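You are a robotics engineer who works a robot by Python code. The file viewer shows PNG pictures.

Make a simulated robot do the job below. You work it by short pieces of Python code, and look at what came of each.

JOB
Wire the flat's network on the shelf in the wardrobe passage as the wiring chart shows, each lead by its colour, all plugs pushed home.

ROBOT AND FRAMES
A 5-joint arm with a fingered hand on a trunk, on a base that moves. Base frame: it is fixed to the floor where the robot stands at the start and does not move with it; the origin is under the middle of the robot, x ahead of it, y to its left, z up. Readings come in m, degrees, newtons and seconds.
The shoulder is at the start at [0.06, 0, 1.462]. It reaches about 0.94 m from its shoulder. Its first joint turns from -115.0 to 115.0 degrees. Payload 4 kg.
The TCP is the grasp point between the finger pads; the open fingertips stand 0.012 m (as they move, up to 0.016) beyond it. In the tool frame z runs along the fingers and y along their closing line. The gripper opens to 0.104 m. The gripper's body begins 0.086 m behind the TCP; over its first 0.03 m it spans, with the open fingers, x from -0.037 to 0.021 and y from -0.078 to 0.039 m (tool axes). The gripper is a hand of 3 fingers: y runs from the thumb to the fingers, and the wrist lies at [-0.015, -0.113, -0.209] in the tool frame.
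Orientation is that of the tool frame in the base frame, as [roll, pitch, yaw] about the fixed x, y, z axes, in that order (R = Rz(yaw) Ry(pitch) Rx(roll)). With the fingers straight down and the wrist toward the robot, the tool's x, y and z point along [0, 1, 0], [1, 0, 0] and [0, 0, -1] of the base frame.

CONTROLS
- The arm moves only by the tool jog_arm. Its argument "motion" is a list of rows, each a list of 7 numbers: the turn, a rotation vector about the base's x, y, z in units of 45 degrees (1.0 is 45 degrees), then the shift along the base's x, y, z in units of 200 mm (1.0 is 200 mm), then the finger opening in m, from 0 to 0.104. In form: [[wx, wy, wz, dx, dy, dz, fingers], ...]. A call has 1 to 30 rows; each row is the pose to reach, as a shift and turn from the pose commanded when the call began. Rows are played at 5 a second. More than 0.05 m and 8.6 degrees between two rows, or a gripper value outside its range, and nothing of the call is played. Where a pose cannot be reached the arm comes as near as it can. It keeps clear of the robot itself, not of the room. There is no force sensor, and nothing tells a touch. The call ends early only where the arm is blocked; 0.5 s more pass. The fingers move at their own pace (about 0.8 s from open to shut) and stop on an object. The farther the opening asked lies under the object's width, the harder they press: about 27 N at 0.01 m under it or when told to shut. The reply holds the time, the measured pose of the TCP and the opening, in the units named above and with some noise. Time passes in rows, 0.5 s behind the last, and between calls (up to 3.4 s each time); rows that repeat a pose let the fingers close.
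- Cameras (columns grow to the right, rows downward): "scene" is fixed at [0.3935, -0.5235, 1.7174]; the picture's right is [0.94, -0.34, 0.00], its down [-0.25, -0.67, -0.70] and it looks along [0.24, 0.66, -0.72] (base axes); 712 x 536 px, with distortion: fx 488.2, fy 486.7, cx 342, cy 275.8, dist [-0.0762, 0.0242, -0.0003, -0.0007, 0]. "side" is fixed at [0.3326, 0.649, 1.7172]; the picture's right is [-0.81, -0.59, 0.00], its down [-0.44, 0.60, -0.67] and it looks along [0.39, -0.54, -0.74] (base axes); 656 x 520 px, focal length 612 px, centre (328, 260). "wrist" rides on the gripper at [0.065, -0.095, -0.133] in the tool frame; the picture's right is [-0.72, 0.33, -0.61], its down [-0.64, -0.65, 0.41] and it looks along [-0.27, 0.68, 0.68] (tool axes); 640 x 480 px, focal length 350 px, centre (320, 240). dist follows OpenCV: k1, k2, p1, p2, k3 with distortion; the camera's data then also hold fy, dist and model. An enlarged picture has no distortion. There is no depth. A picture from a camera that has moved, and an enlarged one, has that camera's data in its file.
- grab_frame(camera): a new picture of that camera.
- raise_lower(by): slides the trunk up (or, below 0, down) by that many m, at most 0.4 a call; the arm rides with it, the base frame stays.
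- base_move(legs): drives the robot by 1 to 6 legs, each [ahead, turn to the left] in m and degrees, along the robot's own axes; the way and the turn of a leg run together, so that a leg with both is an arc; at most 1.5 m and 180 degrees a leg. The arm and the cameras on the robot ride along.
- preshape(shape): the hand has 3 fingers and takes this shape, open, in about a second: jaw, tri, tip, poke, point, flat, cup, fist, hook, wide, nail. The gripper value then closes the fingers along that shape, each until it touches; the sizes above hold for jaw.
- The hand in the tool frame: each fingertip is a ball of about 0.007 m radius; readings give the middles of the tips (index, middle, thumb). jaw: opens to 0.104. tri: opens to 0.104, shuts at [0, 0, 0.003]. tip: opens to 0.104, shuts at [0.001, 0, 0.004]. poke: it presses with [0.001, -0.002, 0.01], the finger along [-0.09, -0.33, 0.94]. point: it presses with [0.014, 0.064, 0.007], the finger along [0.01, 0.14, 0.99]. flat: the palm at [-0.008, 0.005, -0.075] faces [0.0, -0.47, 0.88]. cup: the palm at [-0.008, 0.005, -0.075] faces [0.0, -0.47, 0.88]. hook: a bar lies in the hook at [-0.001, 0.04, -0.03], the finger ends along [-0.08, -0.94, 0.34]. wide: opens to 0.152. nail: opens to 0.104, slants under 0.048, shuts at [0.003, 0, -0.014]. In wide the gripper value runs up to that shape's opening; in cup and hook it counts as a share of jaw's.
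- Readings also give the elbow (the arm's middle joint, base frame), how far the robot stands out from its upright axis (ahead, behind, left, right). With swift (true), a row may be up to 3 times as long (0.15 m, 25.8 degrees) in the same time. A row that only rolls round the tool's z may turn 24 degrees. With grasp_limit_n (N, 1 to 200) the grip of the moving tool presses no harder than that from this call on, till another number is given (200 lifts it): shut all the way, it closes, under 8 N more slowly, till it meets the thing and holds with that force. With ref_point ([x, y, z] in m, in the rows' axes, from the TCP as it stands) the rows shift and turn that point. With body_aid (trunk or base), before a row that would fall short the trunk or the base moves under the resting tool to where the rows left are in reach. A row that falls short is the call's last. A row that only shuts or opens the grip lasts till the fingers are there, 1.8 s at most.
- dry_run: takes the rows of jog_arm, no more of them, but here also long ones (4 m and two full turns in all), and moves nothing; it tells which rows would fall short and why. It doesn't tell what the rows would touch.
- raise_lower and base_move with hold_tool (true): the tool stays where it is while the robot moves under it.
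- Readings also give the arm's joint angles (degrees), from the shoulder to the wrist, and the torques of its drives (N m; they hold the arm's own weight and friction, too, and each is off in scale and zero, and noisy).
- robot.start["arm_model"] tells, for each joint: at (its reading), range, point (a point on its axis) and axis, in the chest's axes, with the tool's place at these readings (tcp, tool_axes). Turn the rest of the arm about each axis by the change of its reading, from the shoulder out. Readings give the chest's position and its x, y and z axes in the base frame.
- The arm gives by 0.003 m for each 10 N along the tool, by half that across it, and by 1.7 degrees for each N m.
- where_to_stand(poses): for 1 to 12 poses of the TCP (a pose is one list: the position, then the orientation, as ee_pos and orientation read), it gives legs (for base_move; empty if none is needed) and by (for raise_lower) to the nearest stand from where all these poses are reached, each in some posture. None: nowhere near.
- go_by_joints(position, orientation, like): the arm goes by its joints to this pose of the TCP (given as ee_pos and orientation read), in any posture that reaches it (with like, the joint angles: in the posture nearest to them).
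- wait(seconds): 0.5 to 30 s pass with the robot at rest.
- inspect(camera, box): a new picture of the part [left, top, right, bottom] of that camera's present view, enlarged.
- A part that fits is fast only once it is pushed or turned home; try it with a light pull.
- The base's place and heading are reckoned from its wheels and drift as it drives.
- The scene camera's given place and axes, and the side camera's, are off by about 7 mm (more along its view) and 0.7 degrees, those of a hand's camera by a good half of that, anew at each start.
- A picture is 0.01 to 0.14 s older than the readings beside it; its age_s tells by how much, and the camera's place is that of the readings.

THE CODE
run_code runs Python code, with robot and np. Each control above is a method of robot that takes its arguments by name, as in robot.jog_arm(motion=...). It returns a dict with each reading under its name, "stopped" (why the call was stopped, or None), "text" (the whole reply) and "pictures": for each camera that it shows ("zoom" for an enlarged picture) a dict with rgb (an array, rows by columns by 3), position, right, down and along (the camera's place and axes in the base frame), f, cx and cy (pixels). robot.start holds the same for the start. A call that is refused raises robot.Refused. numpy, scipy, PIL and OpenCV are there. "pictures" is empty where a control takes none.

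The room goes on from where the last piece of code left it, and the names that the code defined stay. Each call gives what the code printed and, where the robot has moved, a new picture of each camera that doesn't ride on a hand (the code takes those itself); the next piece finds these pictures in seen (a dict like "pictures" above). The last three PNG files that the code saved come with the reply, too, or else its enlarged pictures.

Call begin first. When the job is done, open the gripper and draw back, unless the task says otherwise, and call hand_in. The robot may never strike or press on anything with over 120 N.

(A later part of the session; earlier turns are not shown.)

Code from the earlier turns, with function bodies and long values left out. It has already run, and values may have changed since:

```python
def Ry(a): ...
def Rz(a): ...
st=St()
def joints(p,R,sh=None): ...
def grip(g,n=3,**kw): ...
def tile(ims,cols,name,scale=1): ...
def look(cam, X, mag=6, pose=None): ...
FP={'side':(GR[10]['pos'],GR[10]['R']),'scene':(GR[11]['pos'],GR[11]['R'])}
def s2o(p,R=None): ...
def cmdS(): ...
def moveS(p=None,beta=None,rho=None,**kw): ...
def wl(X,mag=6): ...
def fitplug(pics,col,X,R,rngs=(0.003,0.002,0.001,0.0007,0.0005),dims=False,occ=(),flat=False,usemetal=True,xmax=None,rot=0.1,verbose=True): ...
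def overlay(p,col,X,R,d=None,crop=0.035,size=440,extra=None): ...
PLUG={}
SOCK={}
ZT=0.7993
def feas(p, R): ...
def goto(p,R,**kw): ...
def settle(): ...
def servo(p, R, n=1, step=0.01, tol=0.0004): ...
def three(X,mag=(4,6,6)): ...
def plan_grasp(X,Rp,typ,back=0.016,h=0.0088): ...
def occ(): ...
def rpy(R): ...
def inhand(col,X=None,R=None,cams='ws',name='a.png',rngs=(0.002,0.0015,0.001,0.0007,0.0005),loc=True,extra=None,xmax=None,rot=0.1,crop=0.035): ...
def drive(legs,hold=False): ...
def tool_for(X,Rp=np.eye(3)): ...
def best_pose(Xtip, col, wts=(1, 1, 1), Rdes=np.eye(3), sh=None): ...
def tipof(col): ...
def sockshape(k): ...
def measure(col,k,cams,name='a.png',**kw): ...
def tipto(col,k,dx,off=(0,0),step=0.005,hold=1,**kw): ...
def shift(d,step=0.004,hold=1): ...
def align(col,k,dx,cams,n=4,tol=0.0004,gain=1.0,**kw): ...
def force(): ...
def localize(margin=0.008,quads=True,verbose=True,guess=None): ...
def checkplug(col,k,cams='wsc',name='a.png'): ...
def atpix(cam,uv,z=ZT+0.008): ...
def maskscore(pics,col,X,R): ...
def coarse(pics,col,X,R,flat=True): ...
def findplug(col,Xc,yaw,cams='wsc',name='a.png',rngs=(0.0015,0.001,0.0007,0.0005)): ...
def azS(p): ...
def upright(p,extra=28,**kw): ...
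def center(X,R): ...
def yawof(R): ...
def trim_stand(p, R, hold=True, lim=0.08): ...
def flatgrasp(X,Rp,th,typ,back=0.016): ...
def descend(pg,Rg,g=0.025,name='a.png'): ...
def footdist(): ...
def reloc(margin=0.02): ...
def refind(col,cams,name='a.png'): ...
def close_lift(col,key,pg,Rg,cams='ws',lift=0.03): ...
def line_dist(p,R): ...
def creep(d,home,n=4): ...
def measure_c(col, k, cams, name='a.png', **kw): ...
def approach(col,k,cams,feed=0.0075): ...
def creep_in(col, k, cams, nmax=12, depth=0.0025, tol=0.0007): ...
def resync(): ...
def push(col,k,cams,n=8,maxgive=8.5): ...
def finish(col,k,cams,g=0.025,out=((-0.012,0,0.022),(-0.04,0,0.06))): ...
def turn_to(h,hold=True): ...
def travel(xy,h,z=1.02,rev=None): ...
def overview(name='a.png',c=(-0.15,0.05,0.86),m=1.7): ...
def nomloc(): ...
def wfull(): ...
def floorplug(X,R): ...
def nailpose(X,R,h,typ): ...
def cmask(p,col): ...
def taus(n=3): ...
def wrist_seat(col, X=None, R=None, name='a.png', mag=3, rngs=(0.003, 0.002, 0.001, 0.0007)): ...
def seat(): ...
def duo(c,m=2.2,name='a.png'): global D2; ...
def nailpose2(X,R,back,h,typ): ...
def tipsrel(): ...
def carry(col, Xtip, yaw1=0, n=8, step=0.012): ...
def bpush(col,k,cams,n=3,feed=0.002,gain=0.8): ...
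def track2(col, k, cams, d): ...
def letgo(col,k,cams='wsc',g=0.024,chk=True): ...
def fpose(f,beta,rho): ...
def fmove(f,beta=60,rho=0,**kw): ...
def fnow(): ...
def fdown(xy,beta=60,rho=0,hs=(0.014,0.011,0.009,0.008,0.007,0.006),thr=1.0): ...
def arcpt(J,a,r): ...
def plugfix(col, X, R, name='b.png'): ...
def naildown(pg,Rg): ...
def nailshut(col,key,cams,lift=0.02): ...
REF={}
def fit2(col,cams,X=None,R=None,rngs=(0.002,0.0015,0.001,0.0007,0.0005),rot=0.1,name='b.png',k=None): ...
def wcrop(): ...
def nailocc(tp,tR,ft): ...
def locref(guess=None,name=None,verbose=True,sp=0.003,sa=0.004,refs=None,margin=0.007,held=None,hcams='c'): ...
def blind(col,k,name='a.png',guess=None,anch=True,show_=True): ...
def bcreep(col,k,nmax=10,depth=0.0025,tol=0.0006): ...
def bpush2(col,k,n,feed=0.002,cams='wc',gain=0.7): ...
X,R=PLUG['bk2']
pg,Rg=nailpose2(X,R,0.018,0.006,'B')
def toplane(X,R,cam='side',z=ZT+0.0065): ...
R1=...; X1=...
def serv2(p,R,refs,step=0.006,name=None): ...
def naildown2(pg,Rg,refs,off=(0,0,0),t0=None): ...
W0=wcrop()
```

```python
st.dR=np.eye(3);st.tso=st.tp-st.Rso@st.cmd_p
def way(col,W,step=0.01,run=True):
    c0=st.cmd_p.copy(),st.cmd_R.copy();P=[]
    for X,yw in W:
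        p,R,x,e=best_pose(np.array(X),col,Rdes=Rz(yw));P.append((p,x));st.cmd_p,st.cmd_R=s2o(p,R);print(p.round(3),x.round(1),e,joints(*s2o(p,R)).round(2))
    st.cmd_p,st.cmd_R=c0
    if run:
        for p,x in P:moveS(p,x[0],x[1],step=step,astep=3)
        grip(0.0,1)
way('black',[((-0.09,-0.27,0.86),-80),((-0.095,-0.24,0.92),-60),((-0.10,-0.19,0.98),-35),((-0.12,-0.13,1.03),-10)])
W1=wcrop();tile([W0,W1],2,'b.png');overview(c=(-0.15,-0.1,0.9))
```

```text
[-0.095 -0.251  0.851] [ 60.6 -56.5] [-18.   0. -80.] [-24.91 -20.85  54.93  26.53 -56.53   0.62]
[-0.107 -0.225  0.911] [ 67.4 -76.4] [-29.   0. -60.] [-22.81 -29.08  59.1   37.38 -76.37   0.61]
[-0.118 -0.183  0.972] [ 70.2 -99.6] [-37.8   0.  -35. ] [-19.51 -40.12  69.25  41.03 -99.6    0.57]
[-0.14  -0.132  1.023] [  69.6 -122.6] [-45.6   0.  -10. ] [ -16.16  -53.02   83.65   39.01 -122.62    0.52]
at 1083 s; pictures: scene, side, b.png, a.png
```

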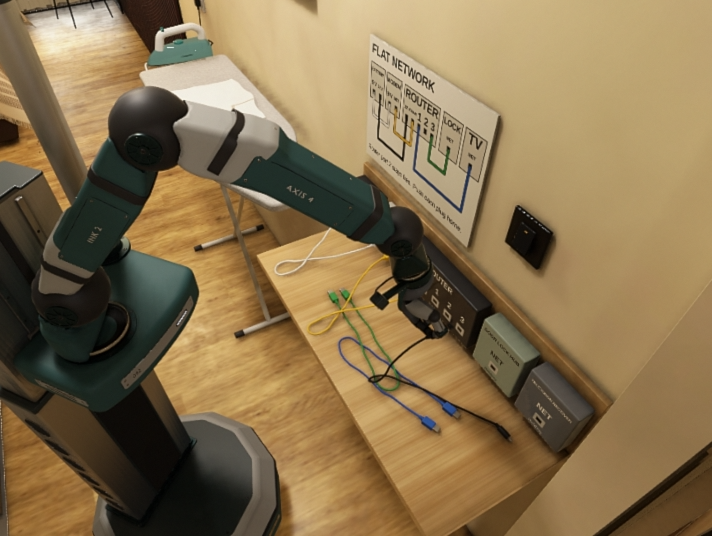

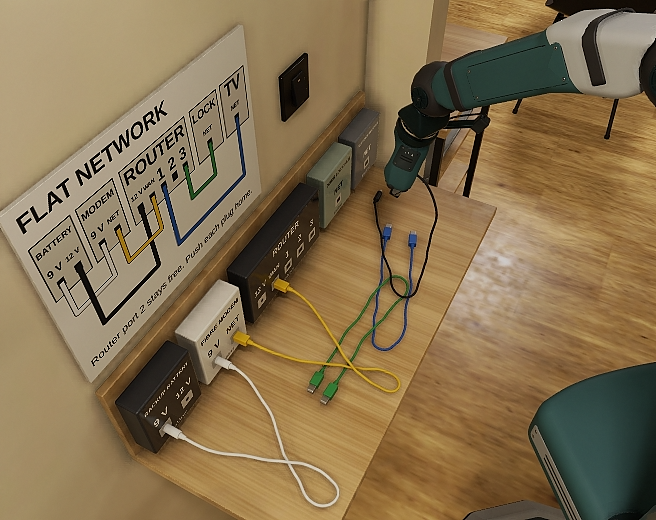

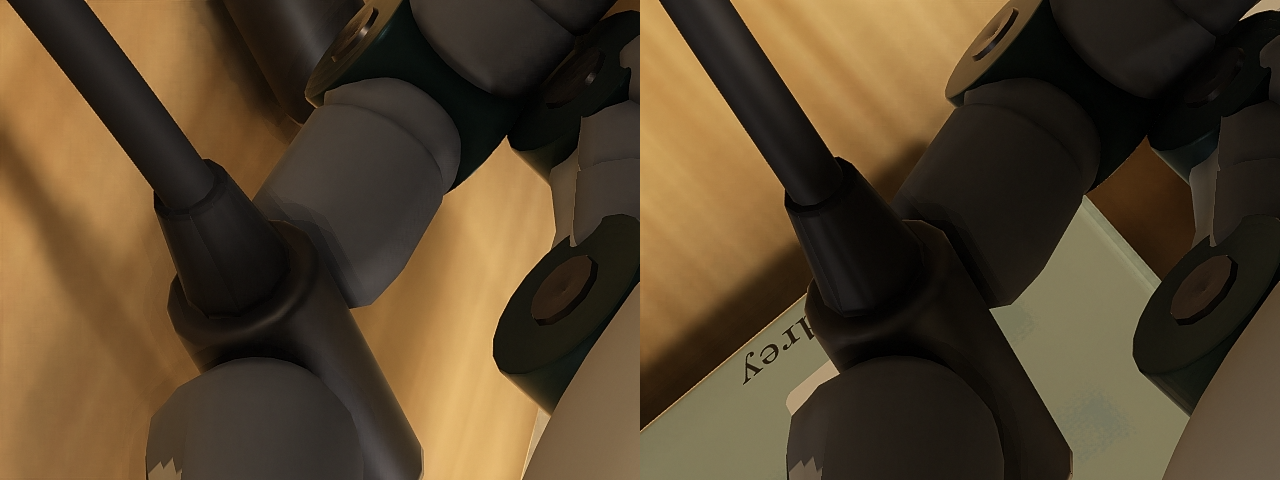

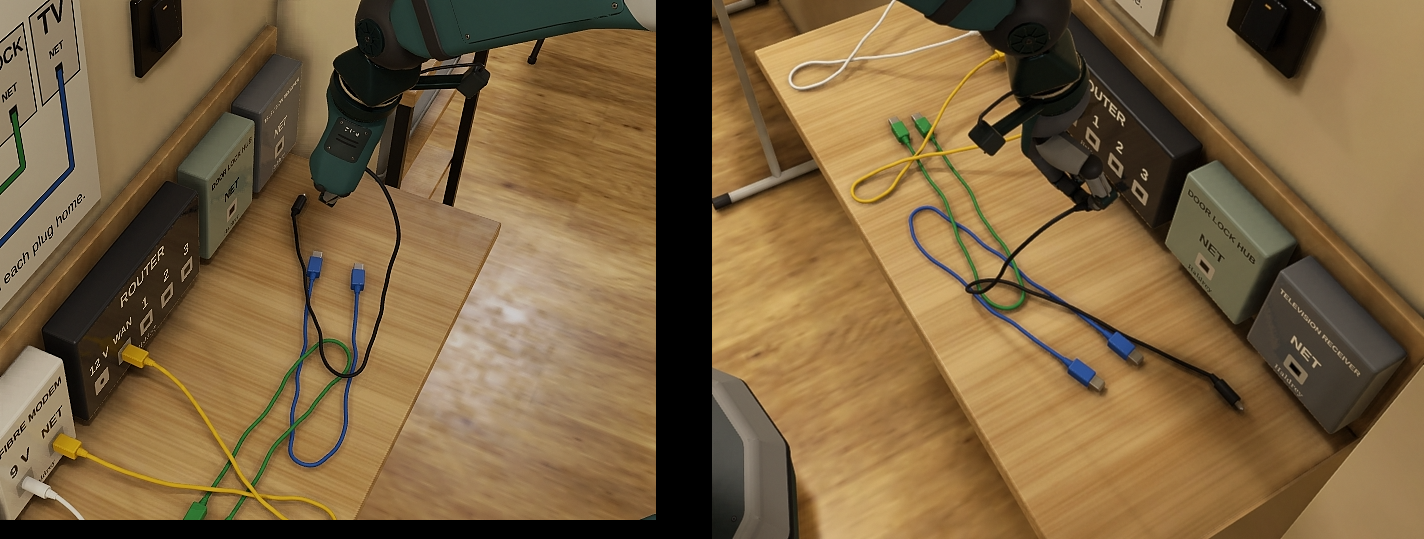

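```python
way('black',[((-0.11,-0.03,1.02),-5),((-0.09,0.07,0.98),0),((-0.06,0.132,0.93),0),((-0.04,0.138,0.885),0)])
W1=wcrop();tile([W0,W1],2,'b.png');locref(name='c.png');overview(c=(-0.15,0.0,0.87))
```

```text
[-0.13  -0.034  1.013] [  70.  -117.9] [-44.  -0.  -5.] [  -6.69  -55.92   90.08   35.84 -117.86    0.49]
[-0.109  0.065  0.972] [  70.2 -112.4] [-42.1   0.    0. ] [   3.48  -51.99   91.11   31.12 -112.35    0.49]
[-0.079  0.127  0.922] [  70.3 -105.7] [-39.8   0.   -0. ] [   9.72  -43.07   84.87   28.51 -105.73    0.52]
[-0.059  0.133  0.877] [  70.3 -105.2] [-39.7  -0.   -0. ] [  10.24  -35.38   79.27   26.43 -105.17    0.54]
locref ['bat12', 'H_bat'] [('gr1', 107), ('gr1', 17), ('gr2', 57), ('bat9', 36), ('wan', 97)] [] med 0.31 true-cmd mm [ 0.07 -0.94 -0.7 ] deg [-0.03  0.05  0.2 ]
at 1093 s; pictures: scene, side, b.png, c.png, a.png
```

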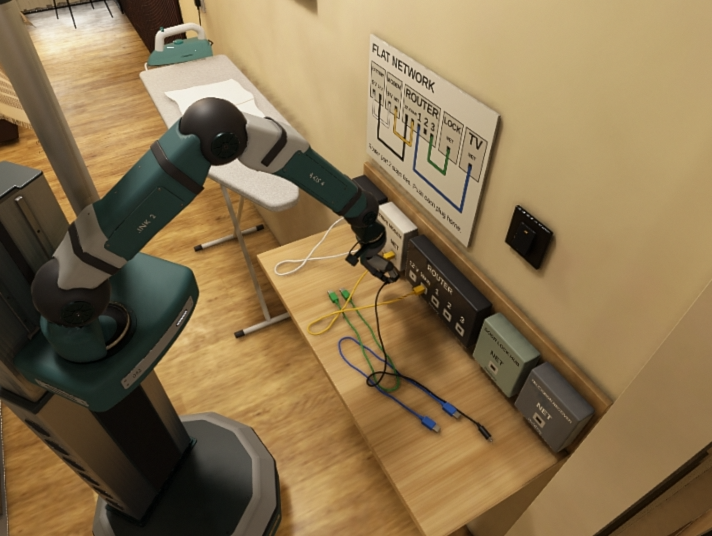

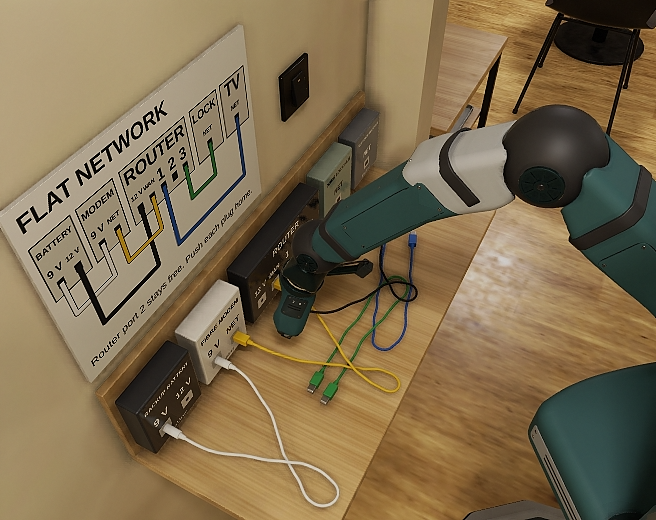

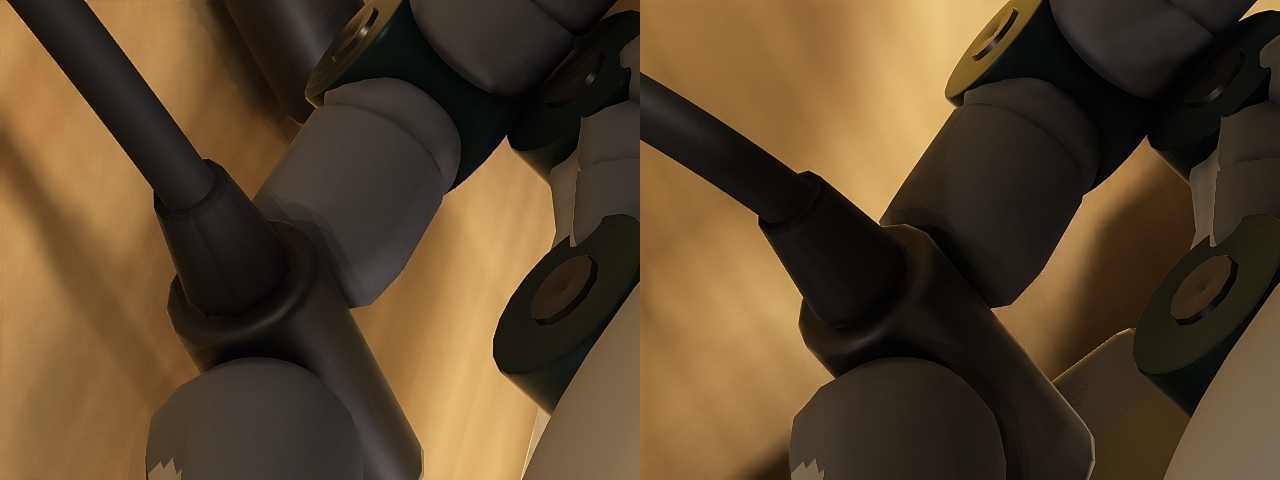

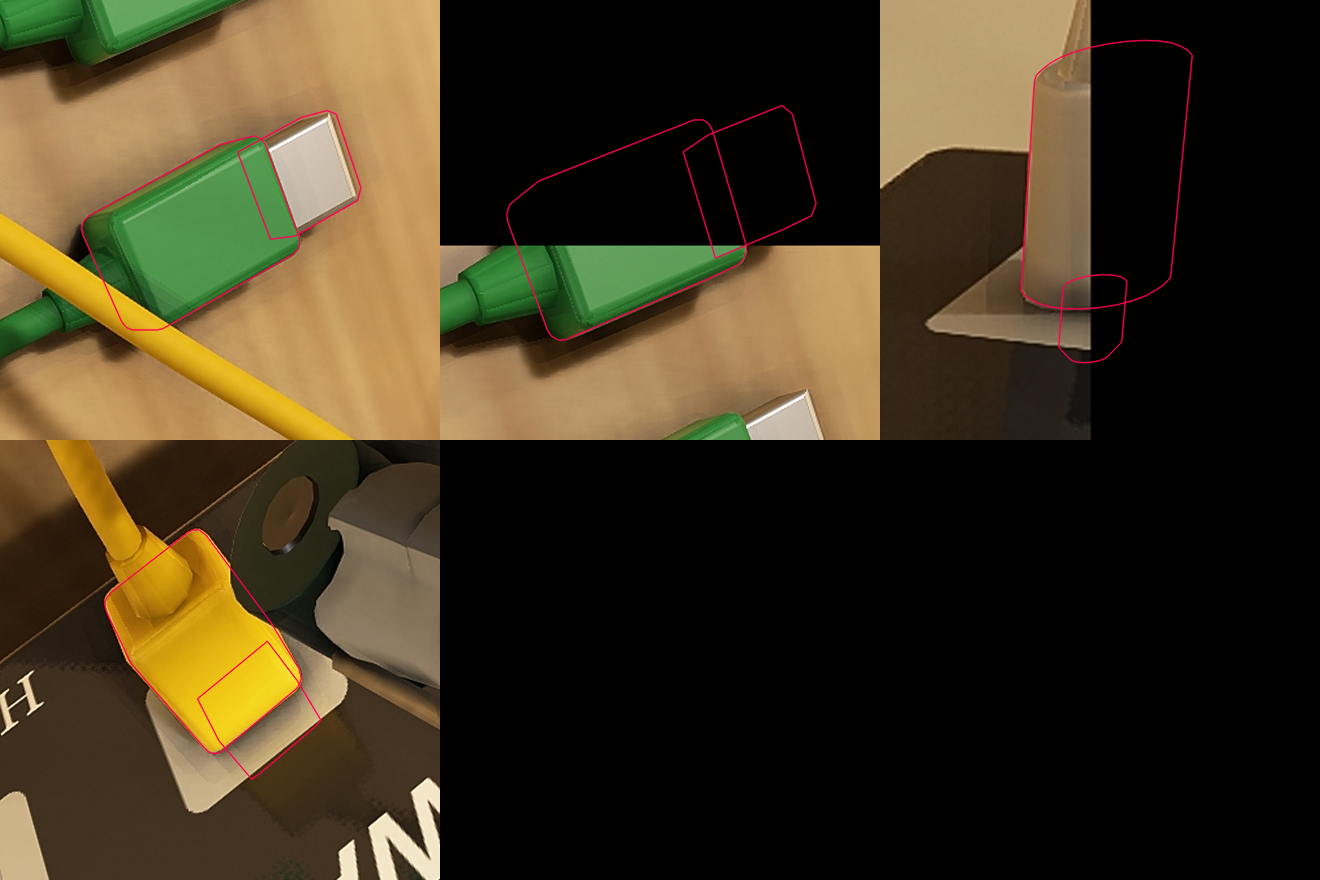

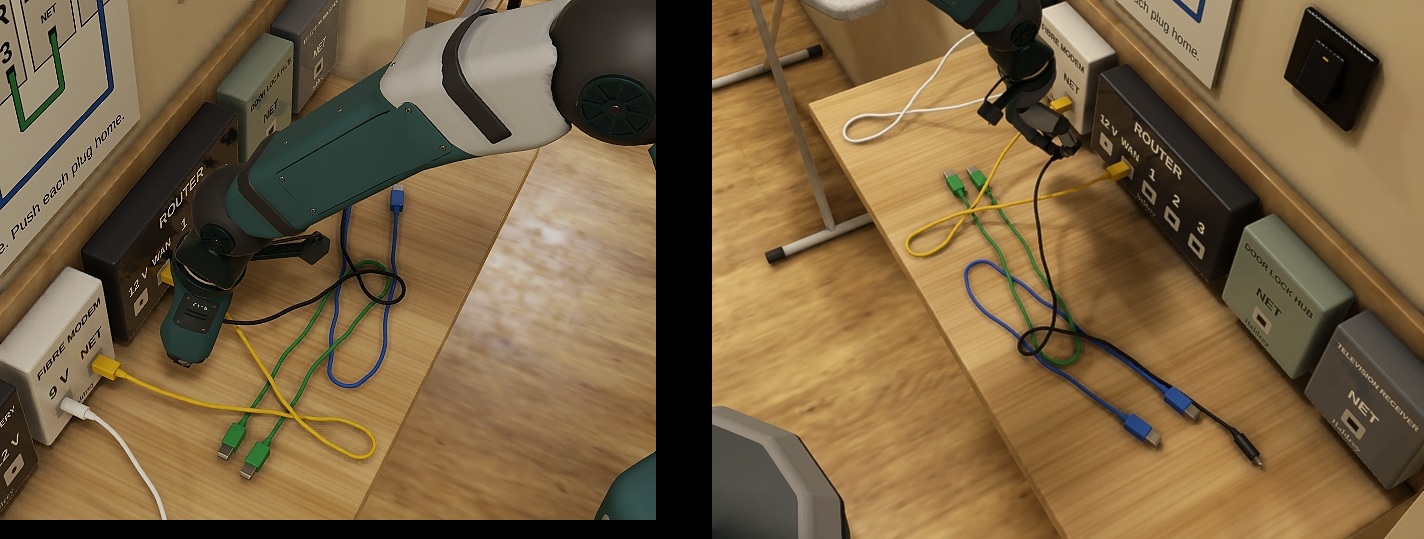

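```python
grip(0.0,3,grasp_limit_n=14);print(st.w,st.r['fingertips'])
locref();st.tso=st.tp-st.Rso@st.cmd_p
piv=np.array([0.003,-0.0015,-0.0135])
def pivot(deg):
    D=Ry(deg);return st.tp+st.tR@(piv+D@(st.hX-piv)),st.tR@D@st.hR
X,R=pivot(-8);print((st.tR.T@R)[:,0])
fit2('black','wc',X,R,name='a.png',k='r12',rngs=(0.0015,0.001,0.0007,0.0005));tipsrel();W2=wcrop();tile([W1,W2],2,'b.png')
```

```text
0.0079 [[0.0031, 0.0093, -0.0135], [-0.0078, -0.002, -0.0573], [0.0038, -0.0134, -0.015]]
locref ['bat12', 'H_bat'] [('gr1', 105), ('gr1', 17), ('gr2', 57), ('bat9', 30), ('wan', 92)] [] med 0.31 true-cmd mm [ 0.17 -0.9  -0.91] deg [-0.02  0.05  0.19]
[-0.9518 -0.0184  0.3061]
black X [-0.049   0.1386  0.8875] rpy [-40.  -10.7   6.4] n [55, 22, 11, 9] med 0.37
  hX [-14.41  -2.56  -7.09] a [-0.97  -0.054  0.235] tip in tool [-22.95  -3.04  -5.03]
  TIP - socket mm [-40.44   1.17  24.78]
  tips in plug frame [[-19.1, 10.8, 2.1], [-18.9, -11.9, 3.4]] theta 13.6
at 1094 s; pictures: scene, side, a.png, b.png
```

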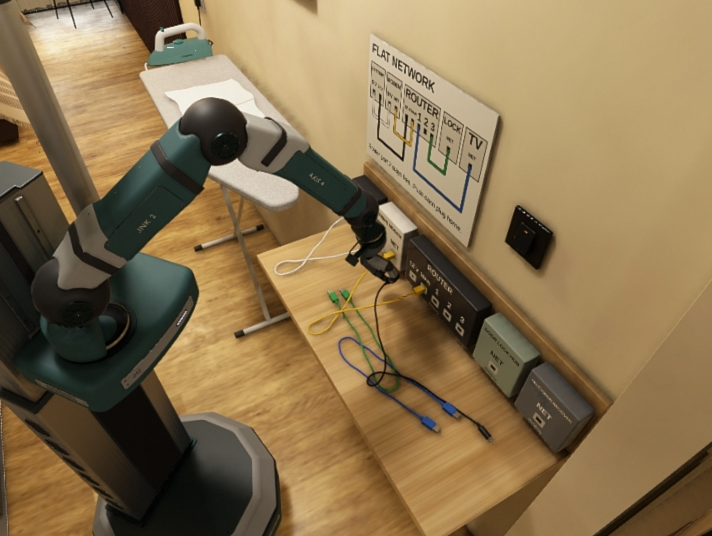

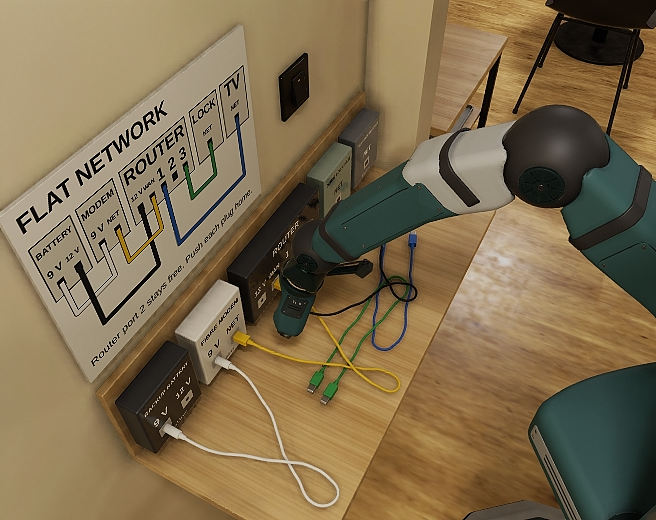

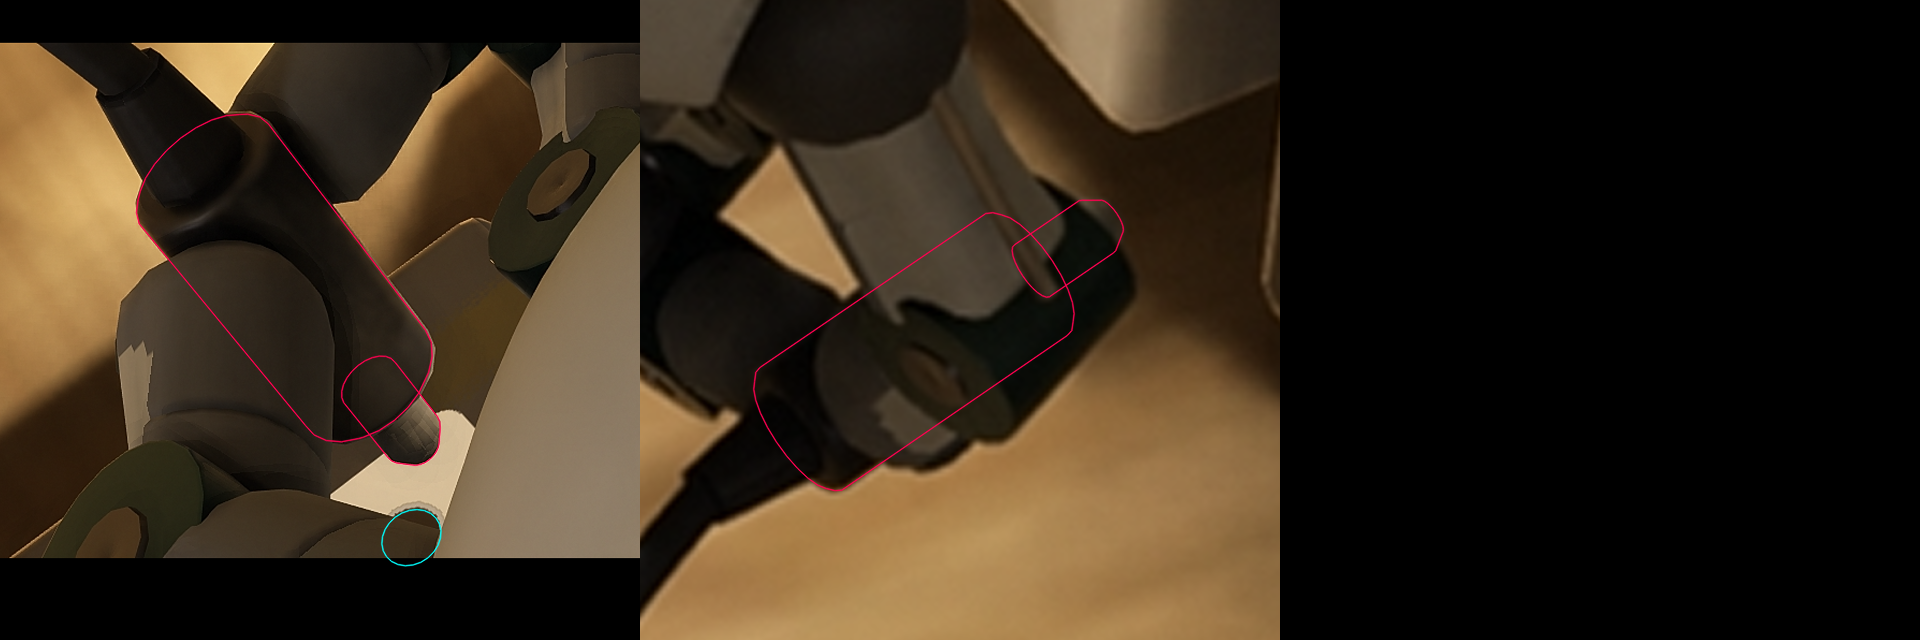

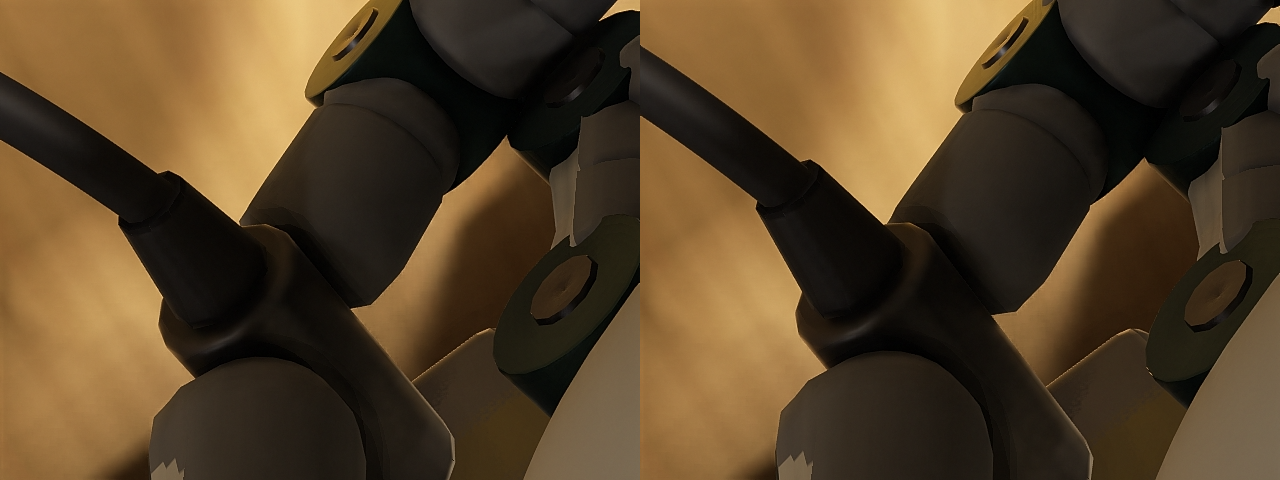

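```python
def see(col,k,cams='wc',name=None,guess=None,anch=True,sa=0.004,rot=0.04,refs=None):
    if locref(guess=guess,verbose=False,sa=sa,refs=refs) is None:raise Exception('lost')
    X=st.tp+st.tR@st.hX;R=st.tR@st.hR;c=X-R[:,0]*0.008
    pics=[wl(c,4.5) if x=='w' else look({'s':'side','c':'scene'}[x],c) for x in cams]
    X,R,_=fitplug(pics,col,X,R,occ=nailocc(st.tp,st.tR,st.r['fingertips']),rngs=(0.0012,0.001,0.0007,0.0005),rot=rot,xmax=-0.0003,verbose=False)
    st.hX=st.tR.T@(X-st.tp);st.hR=st.tR.T@R;st.pX,st.pR=X,R;st.pics=pics;give=(cmdS()[0]-st.tp)*1000
    if anch:st.tso=st.tp-st.Rso@st.cmd_p;st.dR=st.tR@cmdS()[1].T
    ft=np.array(st.r['fingertips']);m=(ft[0]+ft[2])/2
    print('tip',((tipof(col)-SOCK[k])*1000).round(2),'rpy',rpy(R),'theta',np.degrees(np.arcsin(st.hR[2,0])).round(1),'pinch',(st.hR.T@(m-st.hX)*1000).round(1),'give',give.round(1),'tau',st.tau[[0,1,3,5]])
    if name:tile([overlay(p,col,X,R,extra=sockshape(k),crop=0.03,size=600) for p in pics],3,name)
    return give
st.dR=np.eye(3)
tipto('black','r12',-0.028,off=(0,0.006));see('black','r12')
tipto('black','r12',-0.016);see('black','r12')
tipto('black','r12',-0.008);see('black','r12',name='a.png')
duo(SOCK['r12']+[-0.03,0,0.04],3.5,'b.png')
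```

```text
plan beta,rho [ 81.1 -98.9] plug rpy [-38.1   0.   -0. ] D 0.595
tip [-28.99   0.51   5.68] rpy [-38.1  -0.5  -0. ] theta 13.0 pinch [-18.9  -0.5   2.3] give [ 0.9 -0.5  0.6] tau [ -0.51 -16.51  -4.42  -0.08]
plan beta,rho [ 81.6 -99. ] plug rpy [-38.1   0.   -0. ] D 0.61
tip [-14.2    1.87  -1.01] rpy [-38.1   2.    2.9] theta 12.9 pinch [-19.1  -0.3   3.3] give [-0.9 -0.6 -0.6] tau [ -0.69 -17.36  -4.77  -0.02]
plan beta,rho [ 79.5 -96.2] plug rpy [-37.6   0.   -0. ] D 0.61
tip [-6.56 -0.19  0.15] rpy [-37.7   0.    0.3] theta 12.9 pinch [-19.1  -0.3   3.3] give [-1.4  0.3 -0.2] tau [ -0.3  -16.91  -4.85  -0.12]
at 1097 s; pictures: scene, side, a.png, b.png
```

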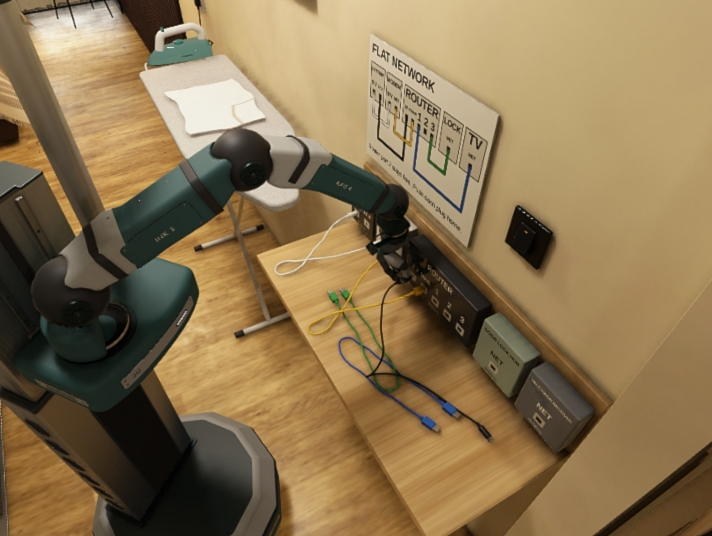

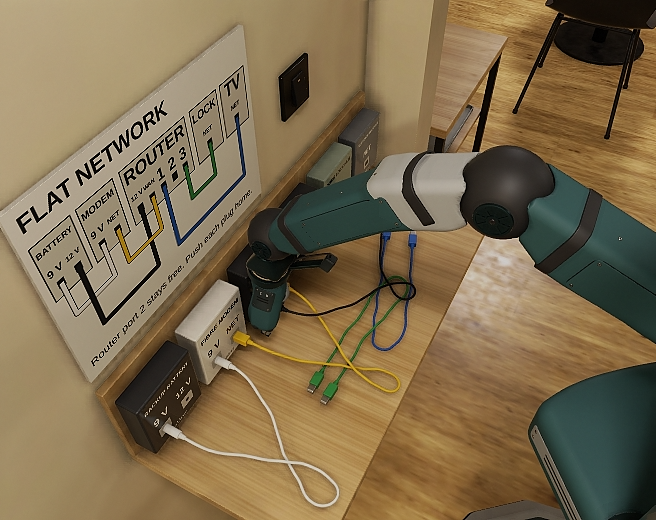

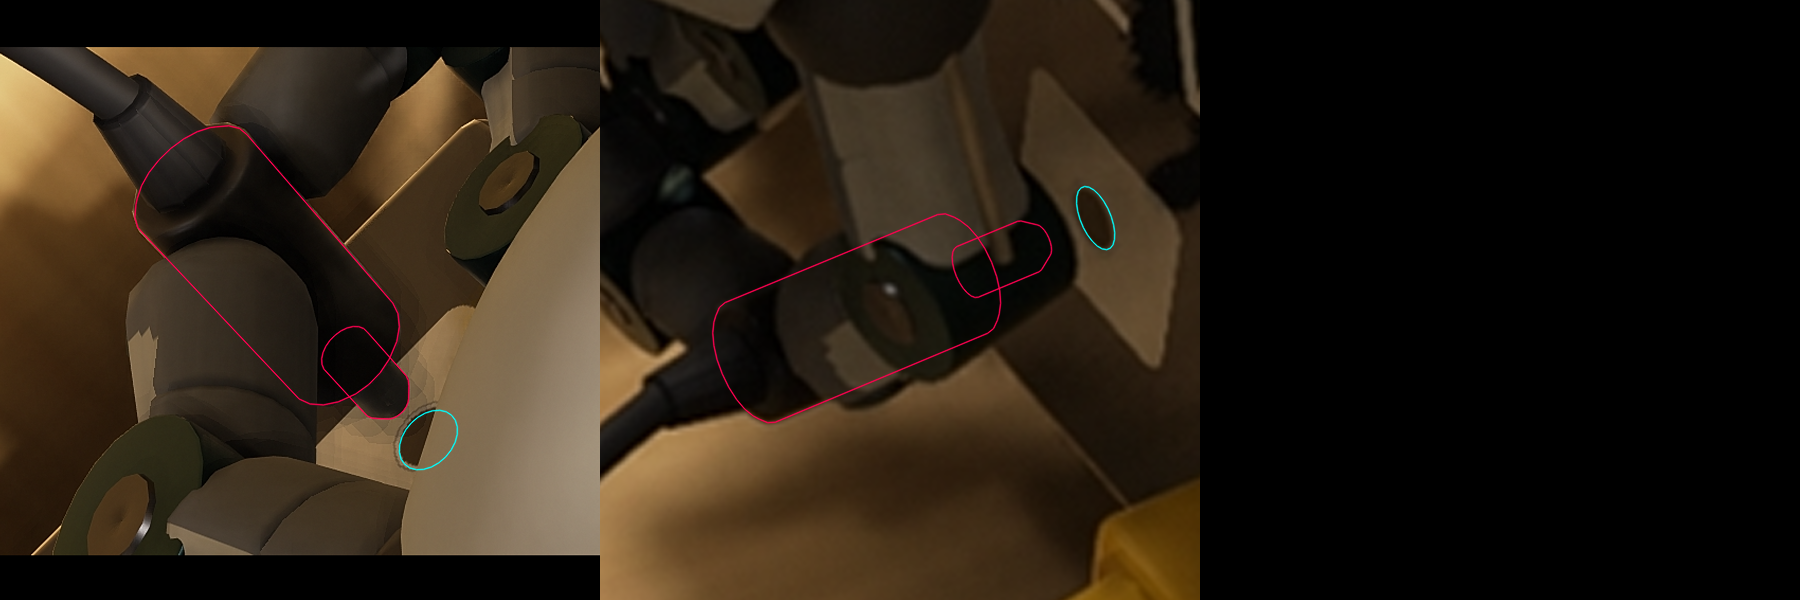

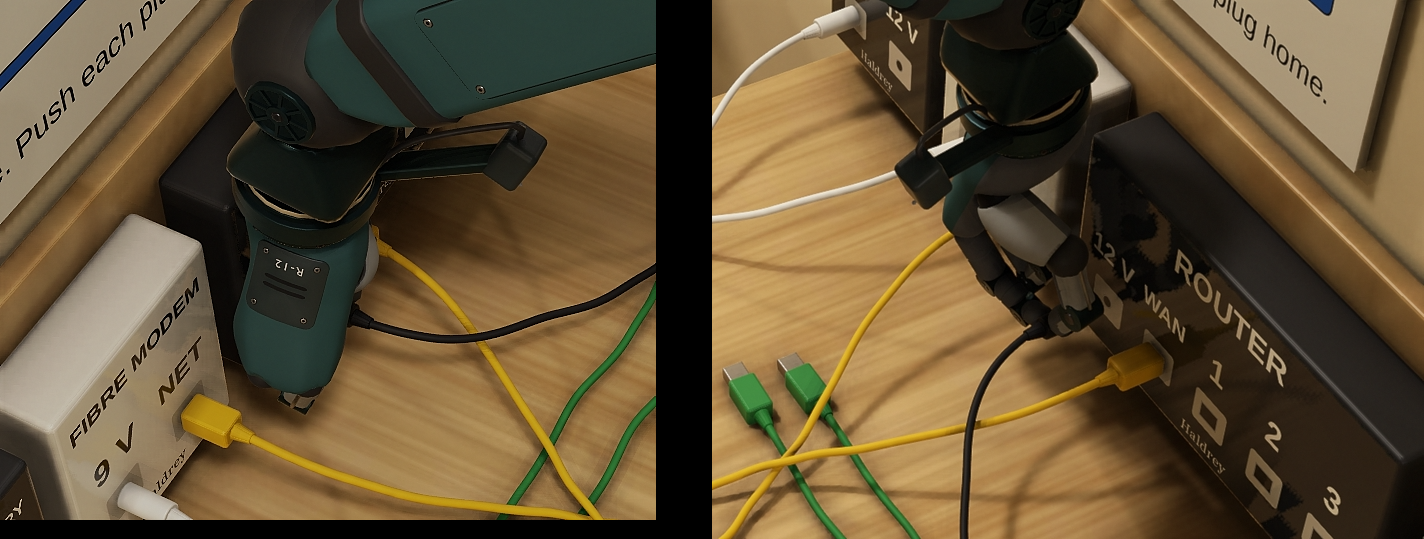

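```python
print(st.hR[:,0])
def screep(col,k,cams='wc',nmax=12,depth=0.0025,tol=0.0007):
    for i in range(nmax):
        e=tipof(col)-SOCK[k]
        if e[0]>depth:return True
        ok=np.abs(e[1:]).max()<tol
        if e[0]<-0.003:dx=min(0.003,-0.002-e[0])
        elif ok or e[0]>0.0:dx=0.002
        else:dx=0
        gn=0.6 if e[0]<0.0008 else 0.4
        tp=st.tp.copy();d=np.array([dx,-gn*e[1],-gn*e[2]]);shift(d,step=0.002)
        gv=see(col,k,cams,'a.png',guess=(tp+d*0.8,cmdS()[1]),anch=False,rot=0.02)
        if gv[0]>3.0 or st.tau[5]<TB[5]-1.6:print('resisting');return False
    return False
TB=st.tau.copy();print(screep('black','r12'))
```

```text
[-0.9748  0.0054  0.2229]
tip [-3.85 -0.24 -0.3 ] rpy [-37.7  -0.2   0.2] theta 12.8 pinch [-19.1  -0.3   3.2] give [0.2 0.1 0.6] tau [ -0.66 -17.34  -4.85   0.04]
tip [-2.43  0.42  0.03] rpy [-37.7   0.2   0.3] theta 13.0 pinch [-19.2  -0.3   3.2] give [ 0.8 -0.3  0.3] tau [  0.02 -17.7   -4.61  -0.12]
tip [-0.78  0.9   0.3 ] rpy [-37.7   0.1   0.4] theta 12.9 pinch [-19.3  -0.4   3.3] give [ 1.2 -1.  -0.1] tau [ -0.51 -18.01  -4.81  -0.13]
tip [-0.19 -0.46  0.05] rpy [-37.7  -0.1   0.4] theta 12.7 pinch [-19.3  -0.4   3.3] give [ 0.7 -0.2  0. ] tau [  0.35 -17.44  -4.62  -0.12]
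tip [0.78 0.06 0.05] rpy [-37.7   0.1   2. ] theta 11.9 pinch [-18.9  -0.2   3.2] give [1.3 0.3 0.1] tau [  0.41 -18.03  -5.98  -0.59]
tip [2.02 0.05 0.41] rpy [-37.7  -1.2   1.9] theta 10.9 pinch [-17.9   0.3   3.2] give [0.7 0.5 0.3] tau [  0.12 -18.11  -6.41  -0.87]
tip [2.13 0.07 0.42] rpy [-37.7  -2.2   1.1] theta 10.7 pinch [-18.5   0.6   2.7] give [2.4 0.  0.7] tau [ -0.13 -18.94  -6.95  -1.11]
tip [3.43 0.02 0.28] rpy [-37.6  -2.6   0.7] theta 10.7 pinch [-18.3   0.5   2.6] give [ 2.9 -0.1  0.9] tau [ -0.09 -19.93  -7.46  -1.81]
resisting
False
at 1103 s; pictures: scene, side, a.png
```

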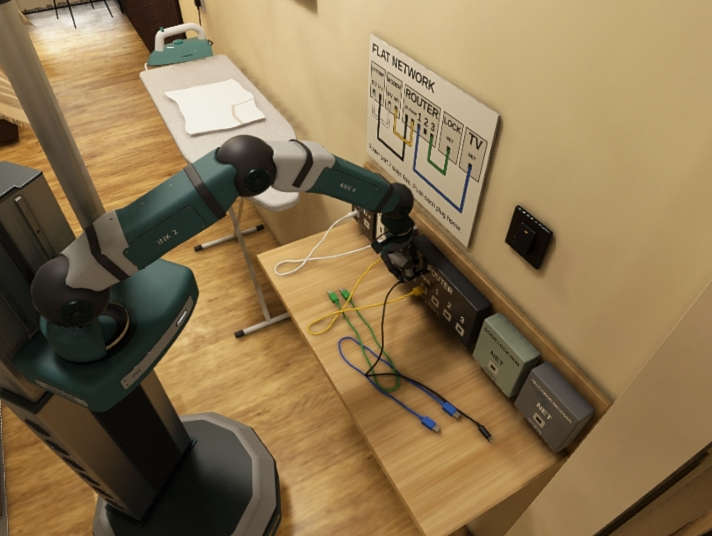

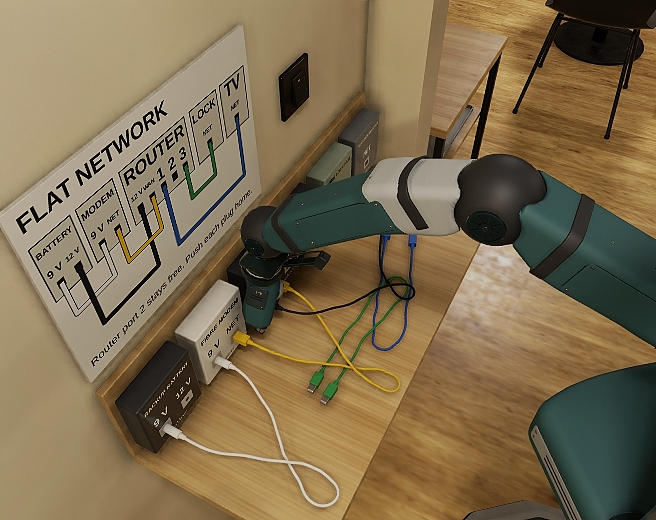

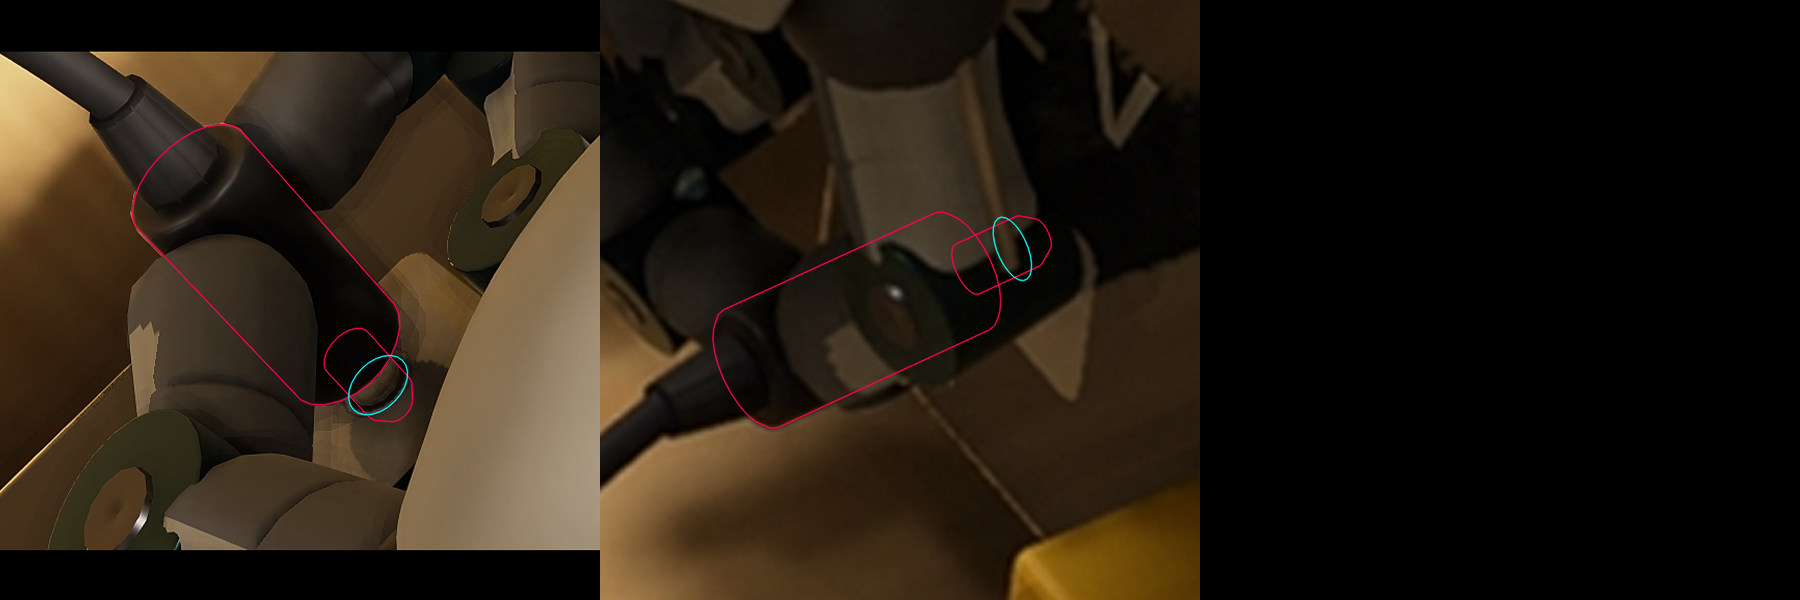

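```python
def leanback(col,k,dth,cams='wc',feed=0.0,gain=0.7):
    ft=np.array(st.r['fingertips']);piv=(ft[0]+ft[2])/2;piv=st.hX+st.hR[:,0]*((piv-st.hX)@st.hR[:,0])
    p0,R0=cmdS();pc=p0+R0@piv;pt=st.tp+st.tR@piv;a=st.pR[:,0]
    D=Ry(dth);st.hX=piv+D@(st.hX-piv);st.hR=D@st.hR
    _,R1,x,e=best_pose(tipof(col),col)
    d=np.array([feed,gain*0.027*a[1],gain*0.027*a[2]])
    moveS(pc+d-R1@piv,x[0],x[1],step=0.001,astep=1.5,hold=1)
    R1=cmdS()[1];return see(col,k,cams,'a.png',guess=(pt+d-R1@piv,R1),anch=False,sa=0.008,rot=0.05)
for i in range(2):leanback('black','r12',4.5,feed=-0.0005 if i==0 else 0)
```

```text
tip [3.7  0.13 0.1 ] rpy [-38.1  -2.3   1.2] theta 12.7 pinch [-18.6   0.4   2.7] give [2.4 0.4 1.6] tau [ -0.38 -20.04  -7.39  -1.57]
tip [ 3.78  0.13 -0.05] rpy [-38.4   0.3   0.7] theta 17.1 pinch [-18.7   0.5   2.4] give [2.2 0.6 1.5] tau [ -0.89 -20.16  -6.89  -1.59]
at 1104 s; pictures: scene, side, a.png
```

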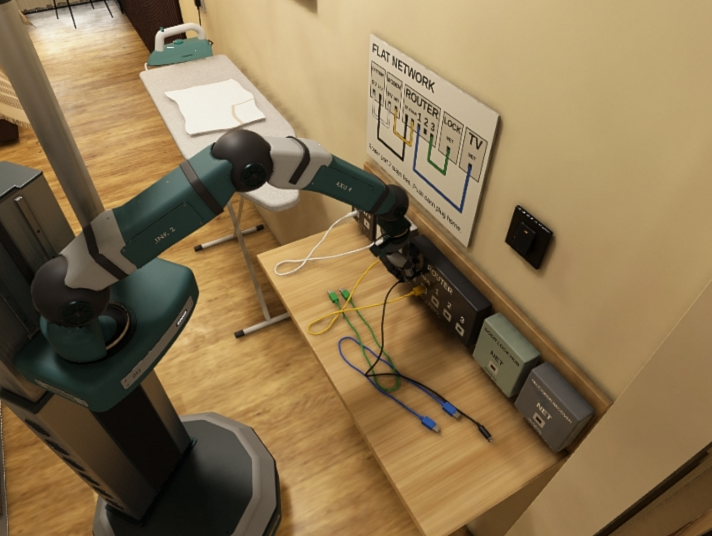

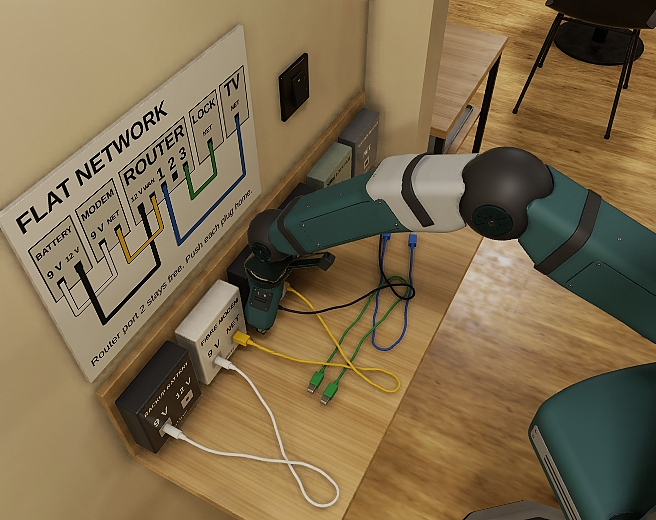

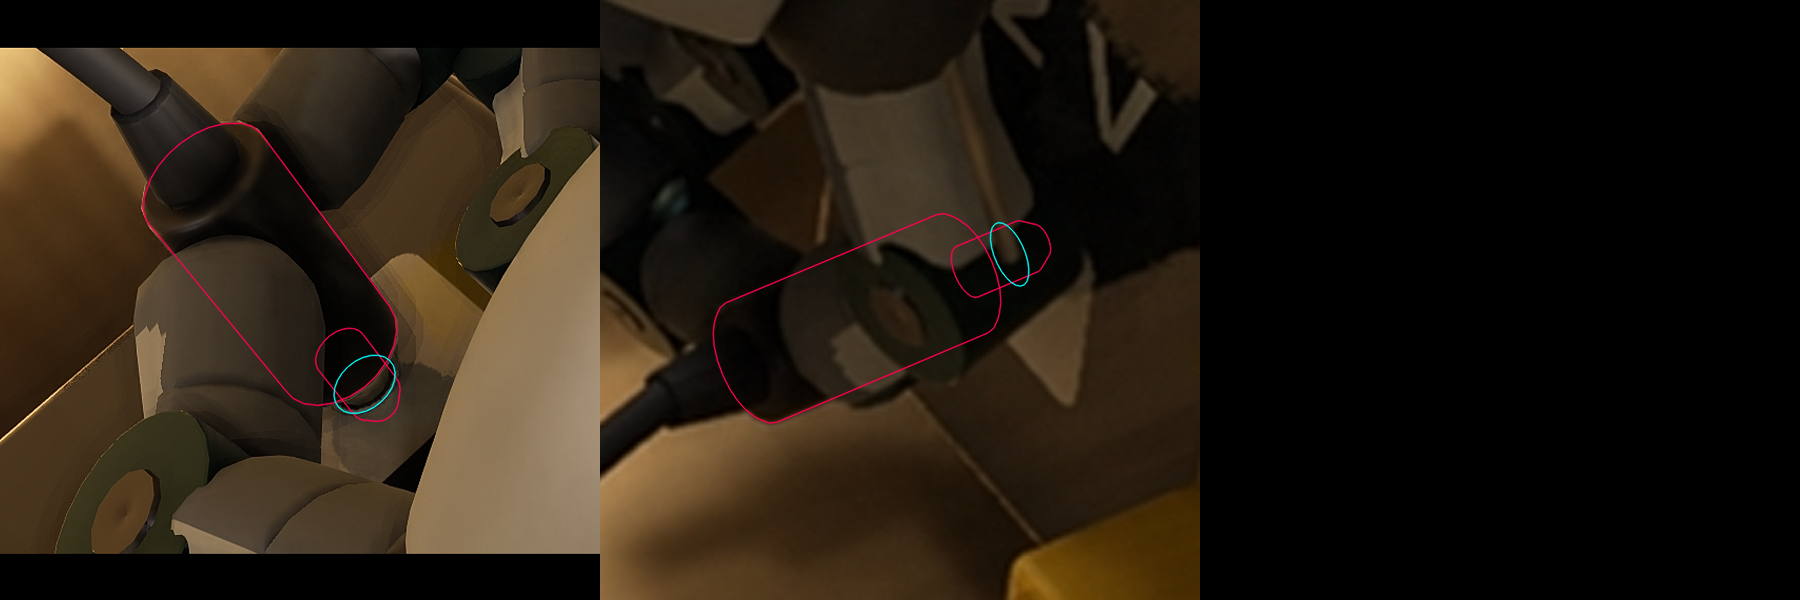

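```python
for i in range(3):leanback('black','r12',4.5)
grip(0.0,3,grasp_limit_n=18)
def spush(col,k,cams='wc',n=4,feed=0.002,gain=0.7,stop=-0.0007):
    for i in range(n):
        a=st.pR[:,0];tp=st.tp.copy();d=np.array([feed,gain*0.027*a[1],gain*0.027*a[2]]);shift(d,step=0.002)
        gv=see(col,k,cams,'a.png',guess=(tp+d*0.6,cmdS()[1]),anch=False,sa=0.008,rot=0.04)
        if st.pX[0]>stop or gv[0]>6.5:break
    print('shoulder',(st.pX[0]*1000).round(2))
spush('black','r12',n=4)
```

```text
tip [ 4.05  0.13 -0.25] rpy [-38.8   2.6  -0.7] theta 24.1 pinch [-18.7   0.3   2.1] give [2.2 0.4 1. ] tau [ -1.29 -18.63  -7.26  -1.12]
tip [ 4.3   0.07 -0.37] rpy [-39.9   1.5  -0.4] theta 29.8 pinch [-18.6   0.5   1.8] give [1.8 0.4 1.2] tau [ -1.09 -20.16  -7.86  -2.15]
tip [ 4.33  0.16 -0.46] rpy [-41.    0.3   0.7] theta 33.6 pinch [-18.5   0.2   1.3] give [2.  0.9 1.4] tau [  0.15 -19.64  -6.7   -1.79]
tip [ 4.56  0.32 -0.39] rpy [-40.9  -1.2  -0.6] theta 33.4 pinch [-18.9  -0.6   2.2] give [3.9 0.3 1.6] tau [ -0.81 -19.71  -8.07  -2.75]
tip [ 4.85  0.18 -0.43] rpy [-41.    0.3  -0.9] theta 34.7 pinch [-18.3  -0.5   2.6] give [ 4.6 -0.   1.5] tau [  0.63 -19.6   -8.46  -2.61]
tip [ 5.18 -0.09 -0.36] rpy [-41.    1.   -1.9] theta 35.9 pinch [-17.7   0.2   1.8] give [ 5.5 -0.6  1.6] tau [  0.59 -20.48 -10.02  -3.54]
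tip [ 9.27  0.22 -1.63] rpy [-41.1   1.9  -0.3] theta 35.6 pinch [-18.1  -0.7   2.8] give [ 3.8 -0.7  1.5] tau [  1.57 -20.24  -9.21  -2.92]
shoulder 0.47
at 1112 s; pictures: scene, side, a.png
```

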